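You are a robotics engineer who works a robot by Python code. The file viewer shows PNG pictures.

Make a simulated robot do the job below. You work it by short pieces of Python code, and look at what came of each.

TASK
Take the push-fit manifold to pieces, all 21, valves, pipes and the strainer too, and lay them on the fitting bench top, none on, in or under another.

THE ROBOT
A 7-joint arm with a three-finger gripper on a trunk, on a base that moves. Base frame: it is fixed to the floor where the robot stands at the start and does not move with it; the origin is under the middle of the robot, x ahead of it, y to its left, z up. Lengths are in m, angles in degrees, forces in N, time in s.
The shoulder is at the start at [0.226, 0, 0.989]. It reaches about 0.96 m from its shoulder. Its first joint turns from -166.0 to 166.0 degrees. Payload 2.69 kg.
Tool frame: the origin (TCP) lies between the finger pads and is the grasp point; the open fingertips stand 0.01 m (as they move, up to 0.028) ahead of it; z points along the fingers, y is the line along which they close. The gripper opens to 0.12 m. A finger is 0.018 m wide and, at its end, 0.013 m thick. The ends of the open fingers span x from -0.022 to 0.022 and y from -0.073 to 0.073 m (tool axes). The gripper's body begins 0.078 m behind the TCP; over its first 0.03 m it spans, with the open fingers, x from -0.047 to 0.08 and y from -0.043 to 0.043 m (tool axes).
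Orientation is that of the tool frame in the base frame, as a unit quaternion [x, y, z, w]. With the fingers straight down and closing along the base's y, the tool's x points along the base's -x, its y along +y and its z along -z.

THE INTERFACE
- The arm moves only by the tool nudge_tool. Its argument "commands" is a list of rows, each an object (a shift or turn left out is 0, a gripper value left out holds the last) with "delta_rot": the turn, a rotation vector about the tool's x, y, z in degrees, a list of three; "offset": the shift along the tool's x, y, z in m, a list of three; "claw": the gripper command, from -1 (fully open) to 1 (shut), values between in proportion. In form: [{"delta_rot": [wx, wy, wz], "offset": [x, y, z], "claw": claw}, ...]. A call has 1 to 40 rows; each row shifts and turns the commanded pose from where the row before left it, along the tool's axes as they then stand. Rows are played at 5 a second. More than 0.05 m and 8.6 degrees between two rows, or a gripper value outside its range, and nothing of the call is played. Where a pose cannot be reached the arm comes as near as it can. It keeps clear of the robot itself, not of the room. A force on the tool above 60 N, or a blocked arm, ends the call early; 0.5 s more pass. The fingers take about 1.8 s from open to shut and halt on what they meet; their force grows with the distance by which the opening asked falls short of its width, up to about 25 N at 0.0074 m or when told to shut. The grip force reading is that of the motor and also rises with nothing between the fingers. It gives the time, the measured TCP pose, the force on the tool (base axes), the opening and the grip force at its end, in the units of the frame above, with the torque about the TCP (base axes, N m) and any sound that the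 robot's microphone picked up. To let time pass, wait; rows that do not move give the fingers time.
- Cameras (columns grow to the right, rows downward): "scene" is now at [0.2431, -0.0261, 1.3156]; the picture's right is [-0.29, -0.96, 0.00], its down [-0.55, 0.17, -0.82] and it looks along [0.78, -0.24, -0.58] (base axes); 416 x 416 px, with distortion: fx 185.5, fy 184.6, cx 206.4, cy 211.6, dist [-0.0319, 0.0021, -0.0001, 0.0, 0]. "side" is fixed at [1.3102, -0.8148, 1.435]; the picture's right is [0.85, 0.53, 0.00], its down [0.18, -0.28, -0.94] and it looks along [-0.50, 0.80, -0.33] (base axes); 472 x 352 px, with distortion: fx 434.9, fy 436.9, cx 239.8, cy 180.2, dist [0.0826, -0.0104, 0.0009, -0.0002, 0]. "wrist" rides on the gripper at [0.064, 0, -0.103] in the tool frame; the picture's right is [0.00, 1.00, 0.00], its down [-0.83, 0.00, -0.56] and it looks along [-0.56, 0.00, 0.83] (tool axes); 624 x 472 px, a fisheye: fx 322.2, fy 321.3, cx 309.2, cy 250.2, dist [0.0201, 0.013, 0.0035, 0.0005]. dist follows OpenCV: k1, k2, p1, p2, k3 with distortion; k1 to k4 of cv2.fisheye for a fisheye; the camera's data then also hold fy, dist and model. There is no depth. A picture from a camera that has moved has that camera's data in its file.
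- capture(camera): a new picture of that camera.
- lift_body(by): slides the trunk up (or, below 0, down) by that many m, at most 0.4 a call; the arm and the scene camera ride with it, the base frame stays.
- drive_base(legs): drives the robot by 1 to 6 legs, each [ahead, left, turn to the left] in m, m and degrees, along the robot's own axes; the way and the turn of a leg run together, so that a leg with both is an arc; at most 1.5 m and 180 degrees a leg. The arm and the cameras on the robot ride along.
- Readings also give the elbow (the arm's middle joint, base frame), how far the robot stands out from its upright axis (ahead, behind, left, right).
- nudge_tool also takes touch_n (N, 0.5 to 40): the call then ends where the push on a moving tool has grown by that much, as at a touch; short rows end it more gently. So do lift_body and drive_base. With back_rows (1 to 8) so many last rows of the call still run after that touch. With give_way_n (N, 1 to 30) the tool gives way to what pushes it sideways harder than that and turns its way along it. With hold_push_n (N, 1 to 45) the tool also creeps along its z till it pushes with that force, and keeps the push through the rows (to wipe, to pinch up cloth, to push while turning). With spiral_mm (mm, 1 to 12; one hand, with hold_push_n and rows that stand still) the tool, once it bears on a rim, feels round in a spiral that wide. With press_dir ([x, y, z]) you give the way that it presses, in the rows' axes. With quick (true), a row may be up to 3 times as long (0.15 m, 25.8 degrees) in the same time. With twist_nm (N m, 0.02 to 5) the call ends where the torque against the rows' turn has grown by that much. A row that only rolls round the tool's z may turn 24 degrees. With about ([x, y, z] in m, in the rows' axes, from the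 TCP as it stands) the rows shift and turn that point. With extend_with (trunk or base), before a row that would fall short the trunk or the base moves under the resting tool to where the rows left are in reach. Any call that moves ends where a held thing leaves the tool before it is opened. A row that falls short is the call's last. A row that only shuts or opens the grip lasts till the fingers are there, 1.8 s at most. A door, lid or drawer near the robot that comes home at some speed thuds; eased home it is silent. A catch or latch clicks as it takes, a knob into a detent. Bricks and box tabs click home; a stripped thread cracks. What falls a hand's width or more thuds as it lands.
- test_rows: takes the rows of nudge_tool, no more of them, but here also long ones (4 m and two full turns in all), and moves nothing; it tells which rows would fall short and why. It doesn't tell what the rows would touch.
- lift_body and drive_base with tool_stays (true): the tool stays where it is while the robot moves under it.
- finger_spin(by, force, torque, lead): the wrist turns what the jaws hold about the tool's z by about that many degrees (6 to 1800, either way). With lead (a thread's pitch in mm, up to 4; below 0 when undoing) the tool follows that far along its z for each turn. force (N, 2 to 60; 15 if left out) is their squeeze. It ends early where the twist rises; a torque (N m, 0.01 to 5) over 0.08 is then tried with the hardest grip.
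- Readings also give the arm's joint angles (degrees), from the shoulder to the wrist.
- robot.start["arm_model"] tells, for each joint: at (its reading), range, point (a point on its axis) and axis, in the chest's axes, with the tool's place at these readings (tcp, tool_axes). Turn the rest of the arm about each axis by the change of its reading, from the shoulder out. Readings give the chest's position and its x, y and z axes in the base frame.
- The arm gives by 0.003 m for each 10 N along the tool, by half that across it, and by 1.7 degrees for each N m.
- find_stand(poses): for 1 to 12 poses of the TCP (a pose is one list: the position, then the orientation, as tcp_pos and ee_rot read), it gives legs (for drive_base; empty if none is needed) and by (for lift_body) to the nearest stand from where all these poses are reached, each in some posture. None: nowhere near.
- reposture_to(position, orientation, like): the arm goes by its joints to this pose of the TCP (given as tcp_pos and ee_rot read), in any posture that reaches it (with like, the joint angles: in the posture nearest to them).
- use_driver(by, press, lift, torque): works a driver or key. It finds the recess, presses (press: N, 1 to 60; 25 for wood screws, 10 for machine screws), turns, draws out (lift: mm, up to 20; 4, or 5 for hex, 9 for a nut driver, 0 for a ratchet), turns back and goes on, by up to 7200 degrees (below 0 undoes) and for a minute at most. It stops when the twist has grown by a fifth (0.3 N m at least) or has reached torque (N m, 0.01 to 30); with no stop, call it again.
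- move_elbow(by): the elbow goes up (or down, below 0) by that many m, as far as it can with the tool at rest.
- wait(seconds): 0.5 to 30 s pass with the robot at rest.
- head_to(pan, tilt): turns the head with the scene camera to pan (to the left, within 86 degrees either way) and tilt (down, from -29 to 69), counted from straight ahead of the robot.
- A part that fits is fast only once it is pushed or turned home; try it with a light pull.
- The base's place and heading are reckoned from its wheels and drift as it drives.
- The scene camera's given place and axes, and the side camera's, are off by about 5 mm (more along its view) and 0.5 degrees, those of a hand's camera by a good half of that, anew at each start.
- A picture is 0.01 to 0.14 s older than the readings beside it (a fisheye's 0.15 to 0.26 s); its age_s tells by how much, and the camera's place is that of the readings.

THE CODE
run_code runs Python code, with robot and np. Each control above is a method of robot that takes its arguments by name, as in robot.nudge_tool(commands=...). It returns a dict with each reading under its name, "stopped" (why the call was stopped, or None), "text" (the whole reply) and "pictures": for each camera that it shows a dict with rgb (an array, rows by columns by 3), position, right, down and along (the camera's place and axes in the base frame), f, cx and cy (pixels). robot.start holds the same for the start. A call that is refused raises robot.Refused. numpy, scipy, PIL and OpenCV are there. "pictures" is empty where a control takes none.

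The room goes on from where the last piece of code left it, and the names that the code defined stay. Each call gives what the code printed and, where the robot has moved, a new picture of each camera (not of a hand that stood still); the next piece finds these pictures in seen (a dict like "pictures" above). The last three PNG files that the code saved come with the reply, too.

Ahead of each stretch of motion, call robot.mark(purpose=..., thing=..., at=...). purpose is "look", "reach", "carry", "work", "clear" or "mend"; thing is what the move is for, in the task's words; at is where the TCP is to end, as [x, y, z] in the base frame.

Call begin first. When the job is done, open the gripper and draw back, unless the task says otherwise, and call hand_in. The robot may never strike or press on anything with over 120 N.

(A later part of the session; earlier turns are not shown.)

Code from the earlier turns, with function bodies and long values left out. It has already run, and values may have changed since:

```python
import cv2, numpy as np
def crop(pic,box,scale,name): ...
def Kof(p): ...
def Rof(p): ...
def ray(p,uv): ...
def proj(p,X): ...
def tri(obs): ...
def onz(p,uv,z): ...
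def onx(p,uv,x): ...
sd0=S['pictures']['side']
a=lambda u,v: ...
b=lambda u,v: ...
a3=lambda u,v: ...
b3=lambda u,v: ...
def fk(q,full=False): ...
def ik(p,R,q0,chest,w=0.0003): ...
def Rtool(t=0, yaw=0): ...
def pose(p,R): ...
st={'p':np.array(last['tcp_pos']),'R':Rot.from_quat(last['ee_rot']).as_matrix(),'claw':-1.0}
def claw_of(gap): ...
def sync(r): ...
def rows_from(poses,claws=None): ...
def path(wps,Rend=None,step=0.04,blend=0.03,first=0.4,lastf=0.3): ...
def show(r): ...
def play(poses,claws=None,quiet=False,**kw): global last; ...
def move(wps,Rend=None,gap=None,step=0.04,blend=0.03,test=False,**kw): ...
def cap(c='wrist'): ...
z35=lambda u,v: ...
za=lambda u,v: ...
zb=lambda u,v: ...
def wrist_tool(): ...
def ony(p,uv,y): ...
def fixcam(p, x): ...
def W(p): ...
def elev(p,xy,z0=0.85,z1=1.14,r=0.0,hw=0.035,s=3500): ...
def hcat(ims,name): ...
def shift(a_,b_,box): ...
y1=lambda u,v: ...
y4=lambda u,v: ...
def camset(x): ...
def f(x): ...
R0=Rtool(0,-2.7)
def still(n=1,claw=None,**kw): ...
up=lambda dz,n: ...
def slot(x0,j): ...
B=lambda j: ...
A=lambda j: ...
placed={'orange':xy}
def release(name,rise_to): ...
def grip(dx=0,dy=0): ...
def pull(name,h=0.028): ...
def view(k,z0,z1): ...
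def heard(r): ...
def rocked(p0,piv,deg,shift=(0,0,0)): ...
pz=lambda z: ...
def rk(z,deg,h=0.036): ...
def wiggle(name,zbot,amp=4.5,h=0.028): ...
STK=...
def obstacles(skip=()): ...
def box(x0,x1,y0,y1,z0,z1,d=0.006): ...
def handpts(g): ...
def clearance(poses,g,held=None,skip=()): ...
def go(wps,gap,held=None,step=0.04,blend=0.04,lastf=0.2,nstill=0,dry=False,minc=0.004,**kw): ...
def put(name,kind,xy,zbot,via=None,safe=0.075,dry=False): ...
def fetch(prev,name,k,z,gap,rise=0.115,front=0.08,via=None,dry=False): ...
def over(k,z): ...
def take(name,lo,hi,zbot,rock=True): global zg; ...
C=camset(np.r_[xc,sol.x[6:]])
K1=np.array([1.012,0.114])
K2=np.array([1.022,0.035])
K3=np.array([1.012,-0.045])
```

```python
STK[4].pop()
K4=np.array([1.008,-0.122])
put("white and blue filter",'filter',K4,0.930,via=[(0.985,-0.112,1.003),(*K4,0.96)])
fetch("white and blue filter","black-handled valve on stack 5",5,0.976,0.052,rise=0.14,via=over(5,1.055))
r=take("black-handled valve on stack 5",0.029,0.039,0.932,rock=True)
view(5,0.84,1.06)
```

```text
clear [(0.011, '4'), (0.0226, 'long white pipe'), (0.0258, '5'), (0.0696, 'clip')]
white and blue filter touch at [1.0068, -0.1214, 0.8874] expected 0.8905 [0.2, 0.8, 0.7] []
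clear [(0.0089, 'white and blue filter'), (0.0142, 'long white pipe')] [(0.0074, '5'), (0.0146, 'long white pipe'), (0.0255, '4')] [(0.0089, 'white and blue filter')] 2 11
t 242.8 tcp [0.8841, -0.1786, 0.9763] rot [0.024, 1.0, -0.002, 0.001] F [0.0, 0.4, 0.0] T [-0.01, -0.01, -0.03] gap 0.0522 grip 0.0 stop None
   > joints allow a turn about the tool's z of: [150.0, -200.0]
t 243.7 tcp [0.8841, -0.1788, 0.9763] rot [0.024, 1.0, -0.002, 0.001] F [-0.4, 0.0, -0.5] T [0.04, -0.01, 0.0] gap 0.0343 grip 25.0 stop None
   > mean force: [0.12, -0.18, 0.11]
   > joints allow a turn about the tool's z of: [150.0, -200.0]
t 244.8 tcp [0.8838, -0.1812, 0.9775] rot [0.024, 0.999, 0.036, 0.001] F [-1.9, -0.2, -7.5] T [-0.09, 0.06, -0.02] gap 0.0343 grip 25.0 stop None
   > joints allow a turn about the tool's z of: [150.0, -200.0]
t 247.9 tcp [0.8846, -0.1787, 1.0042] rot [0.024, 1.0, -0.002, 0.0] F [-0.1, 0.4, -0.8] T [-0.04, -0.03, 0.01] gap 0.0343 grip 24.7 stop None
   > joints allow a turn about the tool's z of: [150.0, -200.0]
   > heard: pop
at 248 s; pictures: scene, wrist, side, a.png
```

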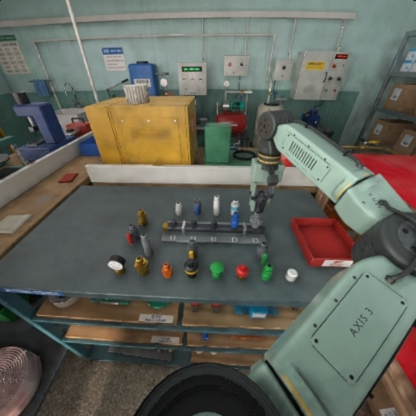

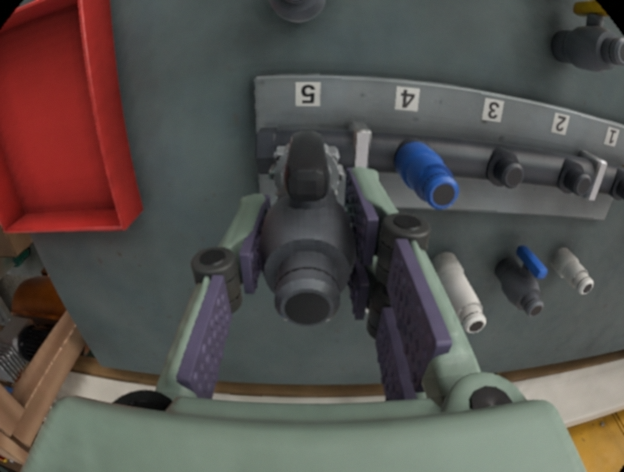

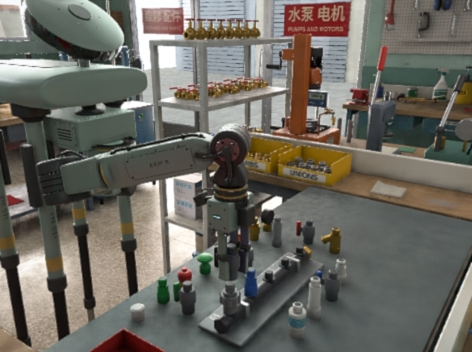

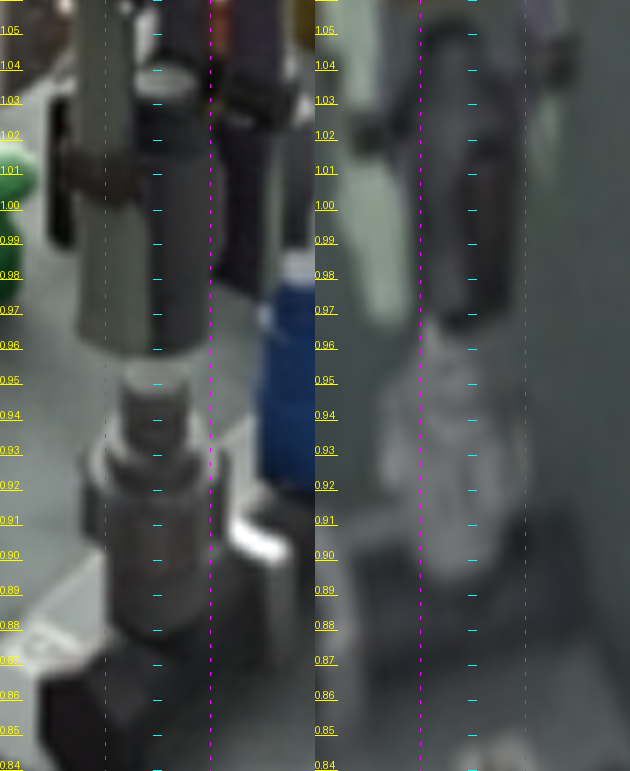

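```python
STK[5].pop()
K5=np.array([1.012,-0.2])
put("black-handled valve",'valve',K5,0.934,via=[(0.985,-0.194,1.005),(*K5,0.96)])
fetch("black-handled valve","grey union on port 5",5,0.929,0.06,rise=0.105,via=over(5,1.0))
w=cap();crop(w,(160,100,470,410),3,'a.png')
```

```text
clear [(0.0111, '5'), (0.0211, 'white and blue filter'), (0.0449, '4'), (0.0702, 'header')]
black-handled valve touch at [1.0112, -0.1987, 0.886] expected 0.8875 [0.3, 0.4, 0.4] []
clear [(0.0096, 'black-handled valve'), (0.0111, 'white and blue filter')] [(0.0083, 'white and blue filter'), (0.01, '5'), (0.011, 'clip')] [(0.0096, 'black-handled valve')] 2 9
t 254.5 tcp [0.8846, -0.1783, 0.9298] rot [0.025, 1.0, -0.001, 0.0] F [0.3, 0.4, 0.5] T [-0.01, -0.01, 0.02] gap 0.0603 grip 0.0 stop None
   > joints allow a turn about the tool's z of: [150.0, -200.0]
at 255 s; pictures: scene, wrist, side, a.png
```

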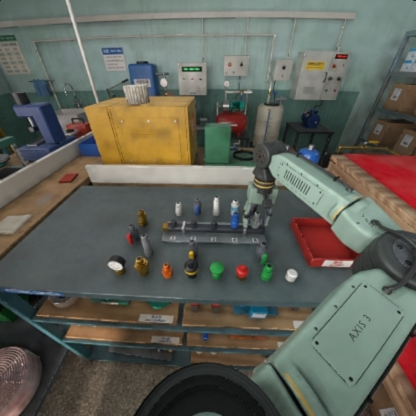

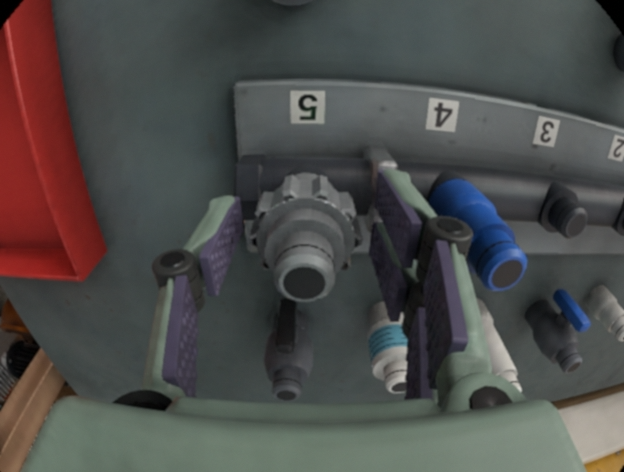

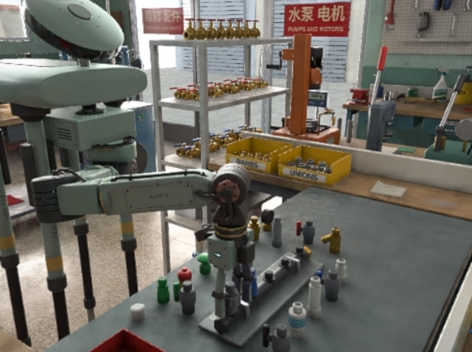

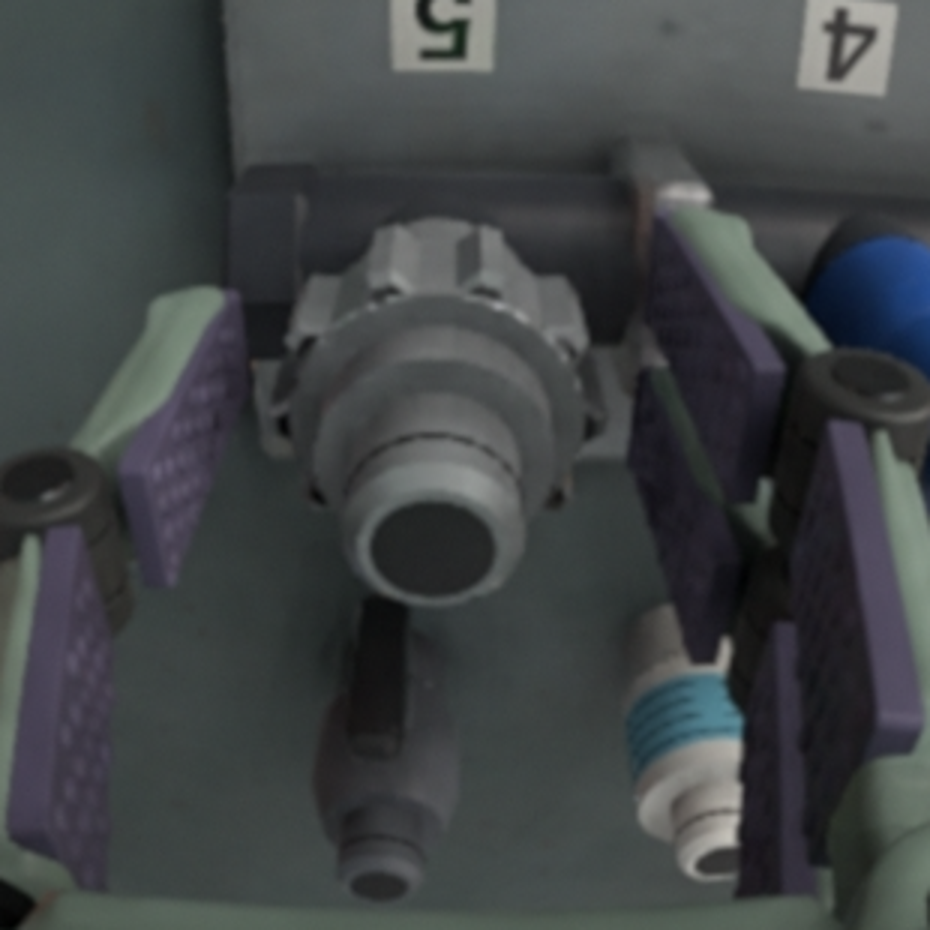

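```python
r=grip();zg=st['p'][2]
assert 0.032<r['finger_gap']<0.048
p0=st['p'].copy();hh=zg-0.895
robot.mark(purpose="work",thing="grey union on port 5",at=[*p0[:2],zg+0.028])
r=play([rk(zg+0.002,1.75,hh),rk(zg+0.003,3.5,hh)])
if 'pop' in r['text'] or abs(r['torque'][0])>0.26:
    seq=[(0.0035,0),(0.0065,0),(0.011,0),(0.017,0),(0.0235,0),(0.028,0)]
else:
    seq=[(0.0034,0),(0.0038,-4.5),(0.0043,0),(0.0048,4.5),(0.0053,0),(0.0059,-4.5),(0.0065,0),(0.0072,4.5),(0.008,0),(0.0089,-4.5),(0.0098,0),(0.0108,2.7),(0.0135,0),(0.018,0),(0.0235,0),(0.028,0)]
r=play([rk(zg+d_,a_,hh) for d_,a_ in seq])
view(5,0.84,1.02)
```

```text
t 255.7 tcp [0.8857, -0.1795, 0.9282] rot [0.026, 1.0, -0.003, 0.0] F [1.2, -3.1, 0.3] T [0.02, -0.02, 0.01] gap 0.0427 grip 24.4 stop None
   > mean force: [0.06, -1.07, 0.29]
   > joints allow a turn about the tool's z of: [150.0, -200.0]
t 256.4 tcp [0.8856, -0.179, 0.9286] rot [0.026, 0.999, -0.021, 0.0] F [0.5, -6.0, -3.8] T [0.65, -0.04, 0.01] gap 0.0432 grip 24.7 stop None
   > joints allow a turn about the tool's z of: [150.0, -200.0]
t 257.9 tcp [0.8846, -0.1791, 0.956] rot [0.025, 1.0, 0.0, -0.001] F [-0.3, -0.3, -1.0] T [0.0, -0.01, -0.01] gap 0.0429 grip 24.7 stop None
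   > joints allow a turn about the tool's z of: [150.0, -200.0]
   > heard: pop
at 258 s; pictures: scene, wrist, side, a.png
```

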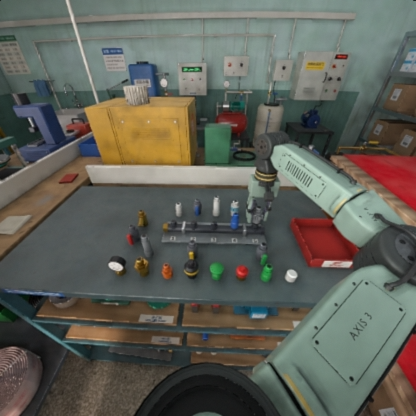

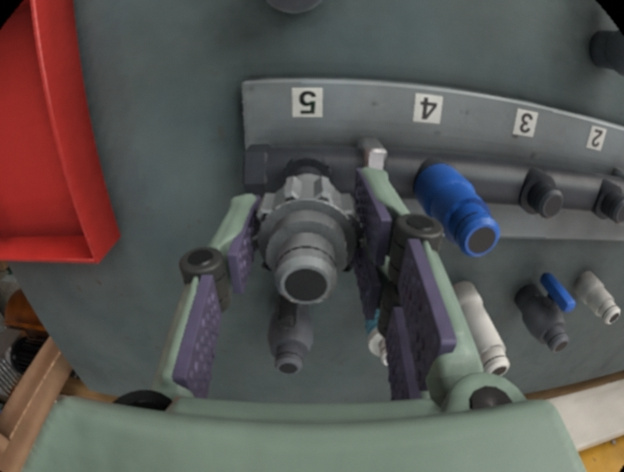

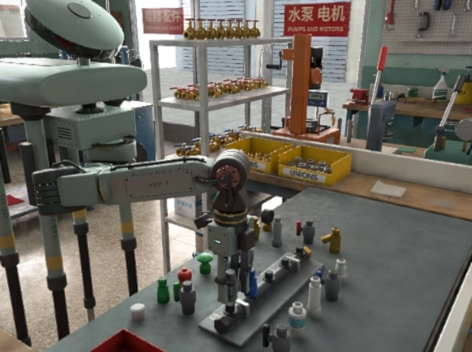

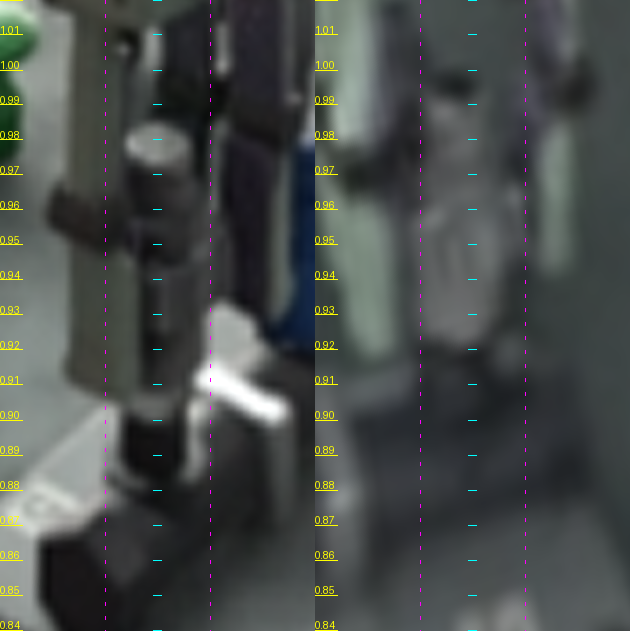

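```python
STK[5].pop()
t1=tri([(C['w2'],(130,59)),(C['r1'],(292,205))]);t2=tri([(C['w2'],(163,209)),(C['r1'],(289,355))]);print(t1,t2)
Rr_=np.array([0.865,-0.268])
assert max(t1[0][1],t2[0][1])<-0.325
put("grey union",'camlock',Rr_,0.886,via=[(*Rr_,0.96)])
fetch("grey union","short blue pipe on port 4",4,0.926,0.046,rise=0.10,via=over(4,0.995))
r=take("short blue pipe on port 4",0.024,0.031,0.885,rock=False)
view(4,0.84,1.02)
```

```text
(array([ 0.7399, -0.3298,  0.8451]), [array([ 0.4, -0.7]), array([-0.5,  0.7])]) (array([ 0.9443, -0.3365,  0.8728]), [array([-1.2,  1.8]), array([ 1.3, -1.9])])
clear [(0.0009, 'header'), (0.0113, '5'), (0.024, 'tray'), (0.0261, '4')]
Traceback (most recent call last):
  File "code65", line 6, in <module>
    put("grey union",'camlock',Rr_,0.886,via=[(*Rr_,0.96)])
    ~~~^^^^^^^^^^^^^^^^^^^^^^^^^^^^^^^^^^^^^^^^^^^^^^^^^^^^
  File "code52", line 7, in put
    r=go(list(wps)+[(*xy,zc+0.007)],None,held=(kind,off),blend=0.045,lastf=0.25,quiet=True,dry=dry)
  File "code47", line 55, in go
    assert c[0][0]>=minc,'clearance'
           ^^^^^^^^^^^^^
AssertionError: clearance
at 258 s; pictures: scene, wrist, side
```

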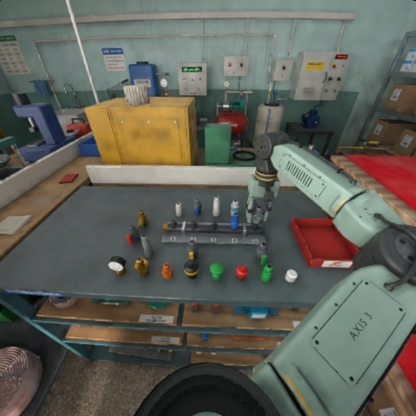

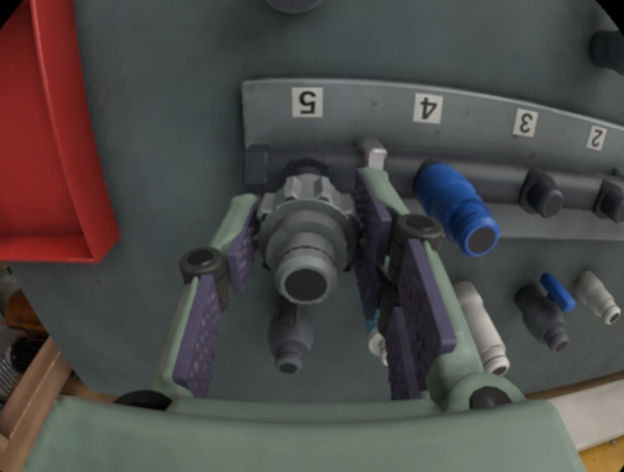

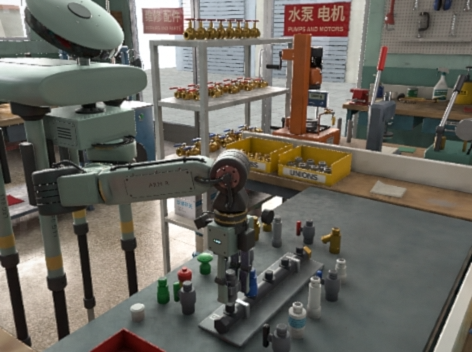

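```python
Rr_=np.array([0.797,-0.265])
put("grey union",'camlock',Rr_,0.886,via=[(*Rr_,0.962)])
fetch("grey union","short blue pipe on port 4",4,0.926,0.046,rise=0.11,via=over(4,0.998))
r=take("short blue pipe on port 4",0.024,0.031,0.885,rock=False)
view(4,0.84,1.02)
```

```text
clear [(0.0114, '5'), (0.0229, 'green-handled valve'), (0.0261, '4'), (0.0263, 'tray')]
grey union touch at [0.7961, -0.2642, 0.8865] expected 0.8885 [-0.3, -0.2, 0.6] []
clear [(0.0114, 'grey union'), (0.0118, 'green-handled valve')] [(0.0049, '4'), (0.008, 'clip'), (0.014, 'header')] [(0.0114, 'grey union')] 2 11
t 264.5 tcp [0.8885, -0.1052, 0.925] rot [0.025, 1.0, -0.001, 0.001] F [0.6, -0.2, -0.5] T [0.01, 0.01, 0.01] gap 0.0465 grip 0.1 stop None
   > joints allow a turn about the tool's z of: [140.0, -210.0]
t 265.4 tcp [0.8884, -0.1048, 0.9246] rot [0.025, 1.0, -0.002, 0.0] F [-0.1, 0.6, 0.0] T [0.04, 0.0, -0.02] gap 0.0284 grip 24.4 stop None
   > mean force: [0.04, -0.1, -0.1]
   > joints allow a turn about the tool's z of: [140.0, -210.0]
   > heard: snap
t 267.0 tcp [0.8874, -0.1049, 0.9521] rot [0.025, 1.0, -0.001, 0.001] F [0.1, 0.4, 1.0] T [0.03, -0.02, -0.01] gap 0.0284 grip 25.1 stop None
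   > joints allow a turn about the tool's z of: [140.0, -210.0]
   > heard: pop
at 267 s; pictures: scene, wrist, side, a.png
```

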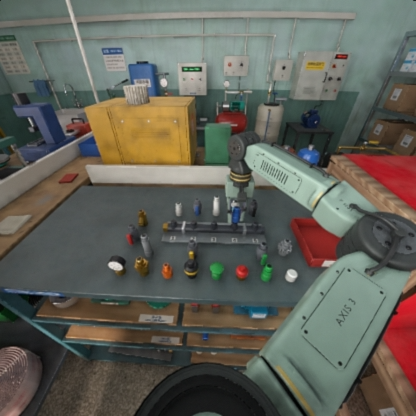

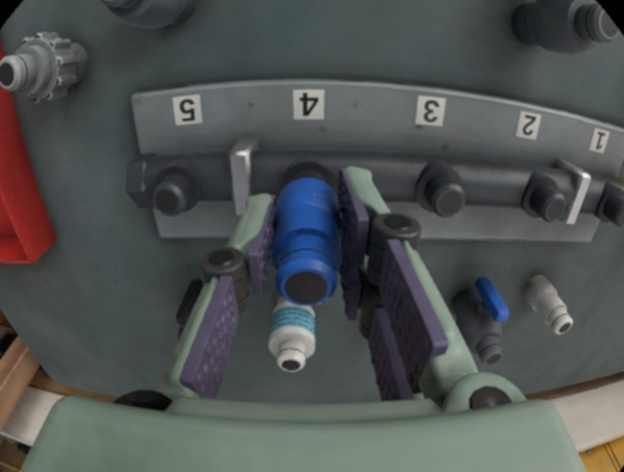

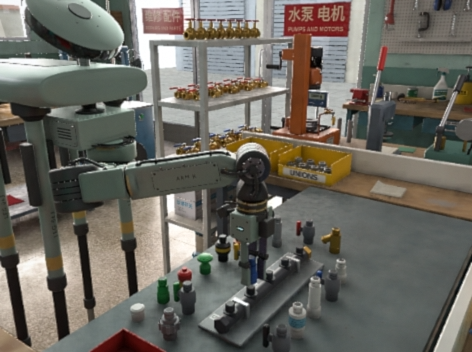

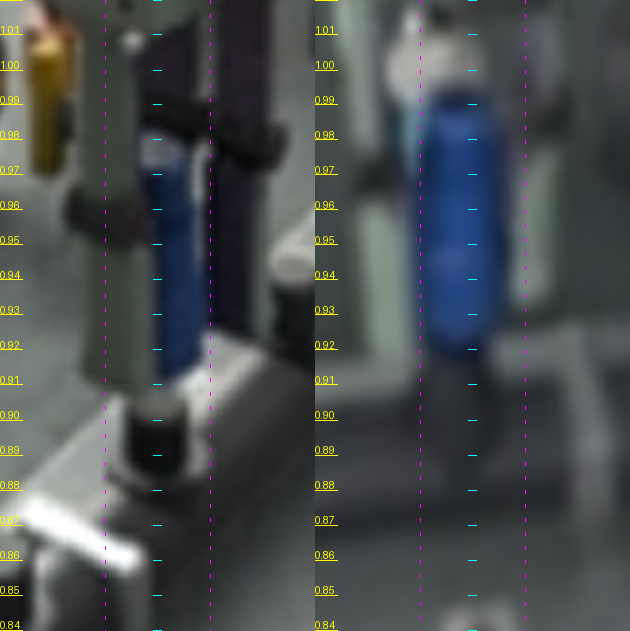

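```python
STK[4].pop()
xy=np.array([0.782,-0.085])
put("short blue pipe",'short',xy,0.886,via=[(*xy,0.96)])
release("short blue pipe",1.09)
robot.mark(purpose="clear",thing="short blue pipe",at=[0.77,-0.06,1.09])
poses,fr=path([(*xy,1.0),(0.77,-0.06,1.09)],R0,0.035,0.04,first=0.35,lastf=0.2)
poses+=[poses[-1]]*2
claws=[None if p[2]<0.985 else -1 for p,_ in poses]
print(robot.test_rows(commands=rows_from(poses,claws))['text'])
r=play(poses,claws)
w=cap();sd=cap('side');sc=cap('scene')
crop(w,(0,0,624,400),2,'a.png');crop(sd,(120,195,370,352),5,'b.png');crop(sc,(90,180,330,300),5,'c.png')
print(len(placed),shift(sd0,sd,(195,315,260,350)))
```

```text
clear [(0.0113, '4'), (0.03, 'header'), (0.0302, 'clip'), (0.0335, 'green sprinkler')]
short blue pipe touch at [0.7807, -0.085, 0.8802] expected 0.8855 [-0.1, -0.1, 1.0] []
every row is in reach
t 273.5 tcp [0.7683, -0.0577, 1.0893] rot [0.024, 1.0, 0.0, 0.0] F [0.3, 0.0, -0.1] T [-0.02, 0.03, -0.05] gap 0.1201 grip 0.1 stop None
   > mean force: [0.41, -0.32, -0.1]
   > joints allow a turn about the tool's z of: [30.0, -220.0]
20 ((-0.0022156820231771235, -0.11886821028599215), 0.9386730755184903)
at 274 s; pictures: scene, wrist, side, a.png, b.png, c.png
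```

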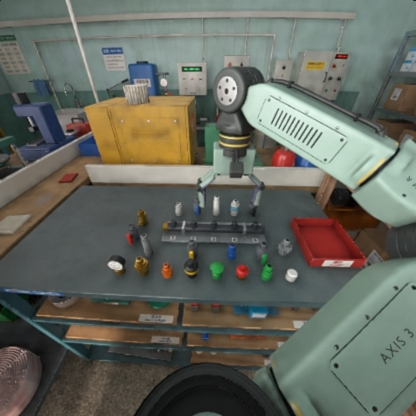

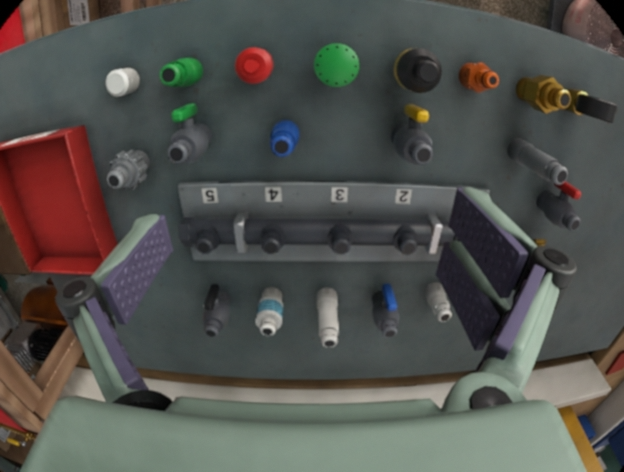

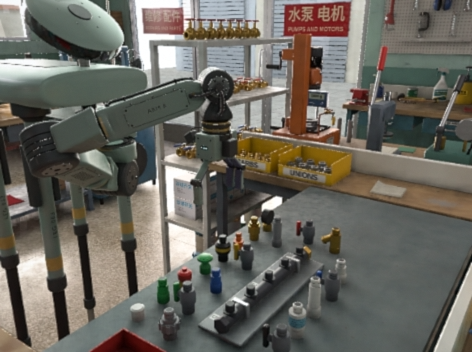

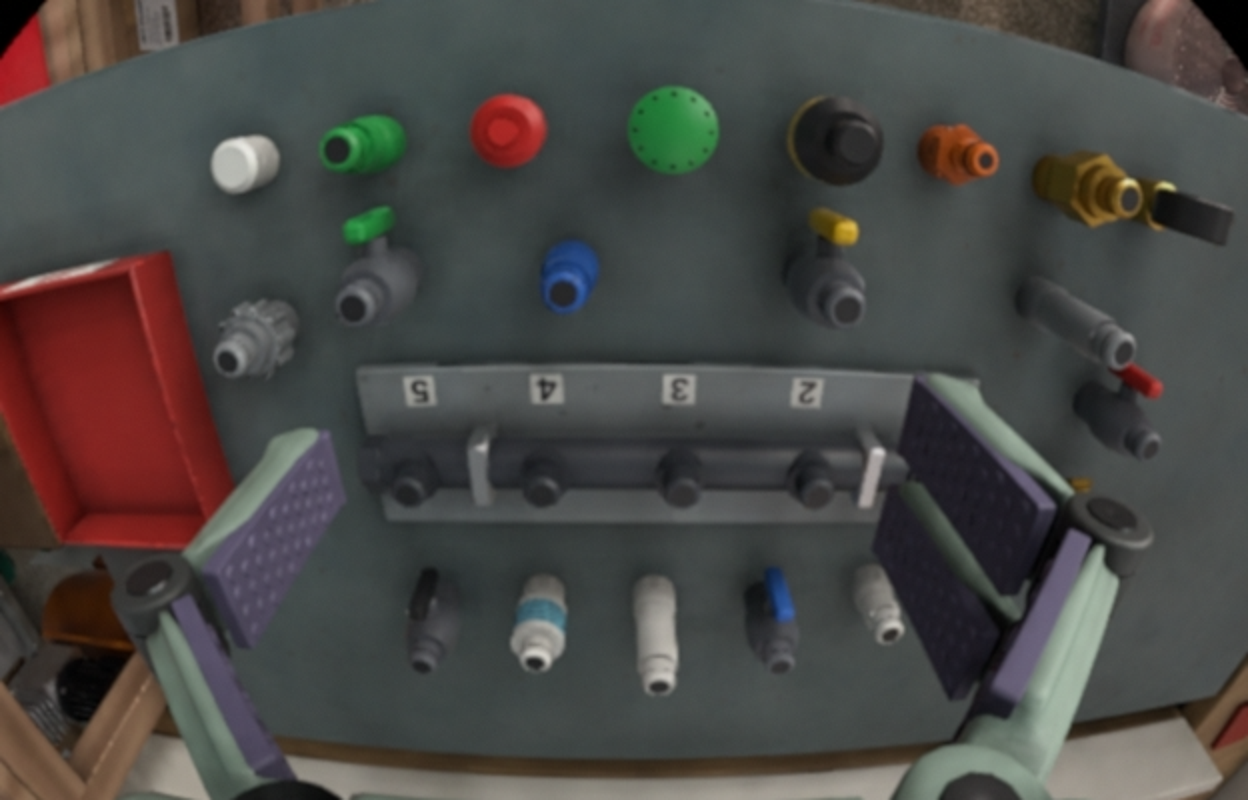

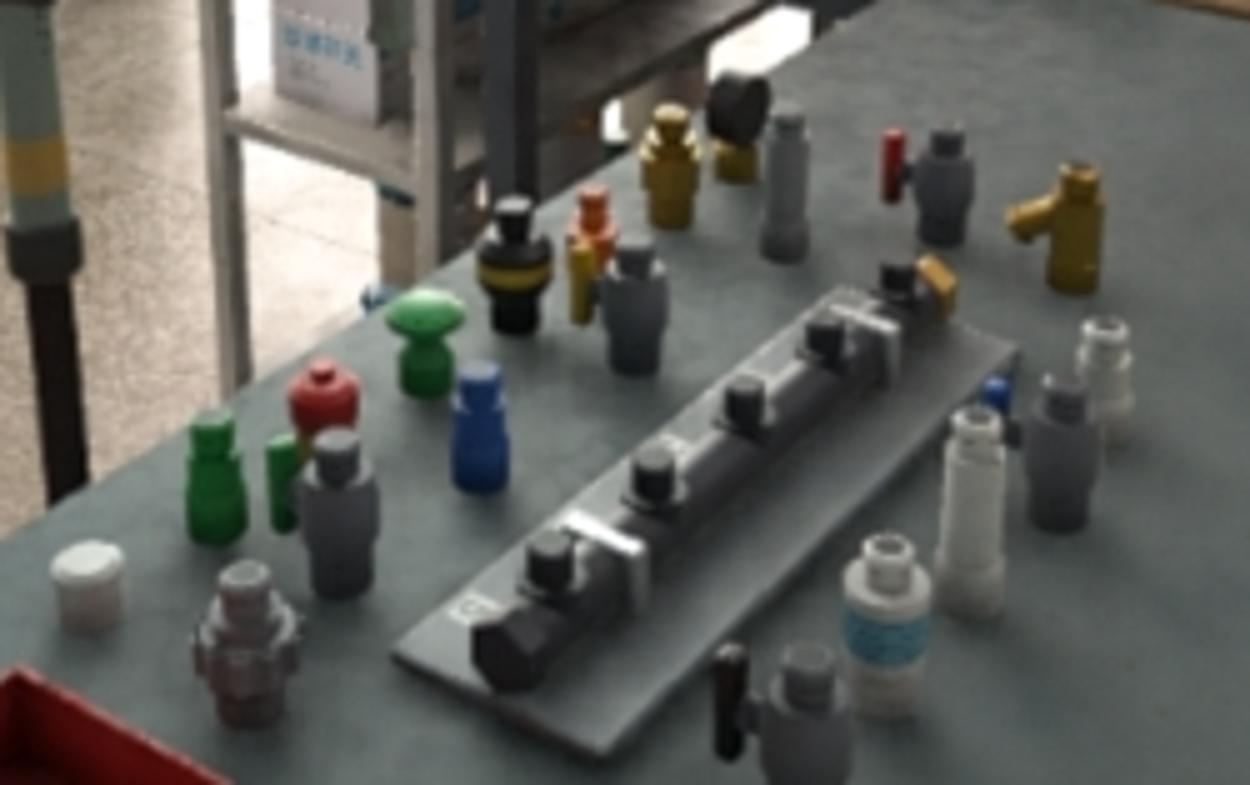

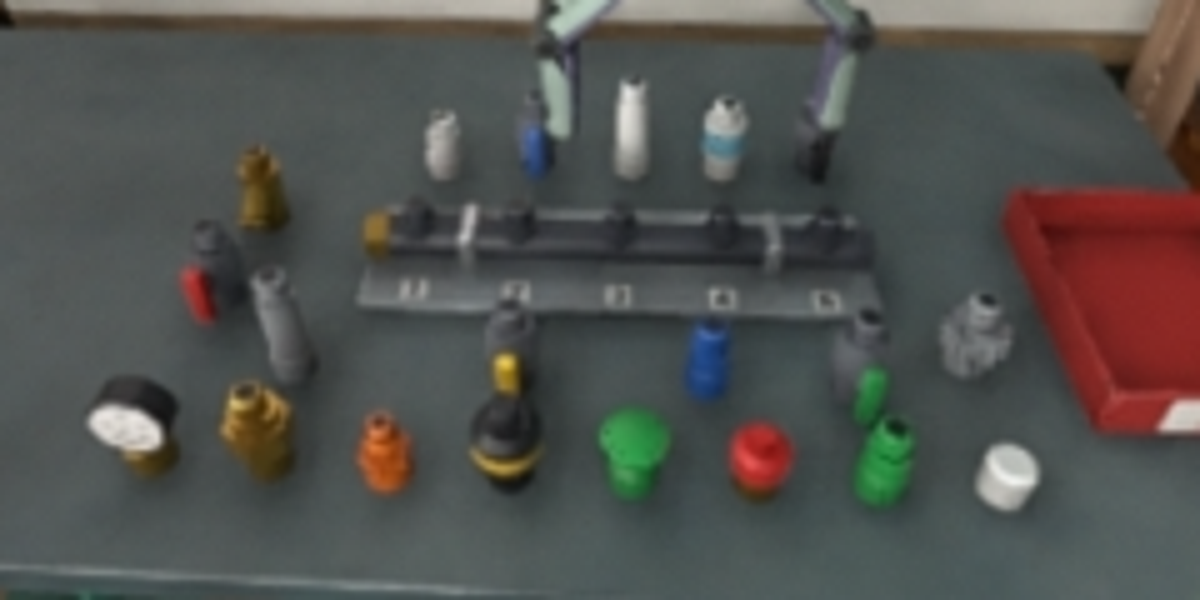

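Request:
hand_in()

```text
Handed in.
```

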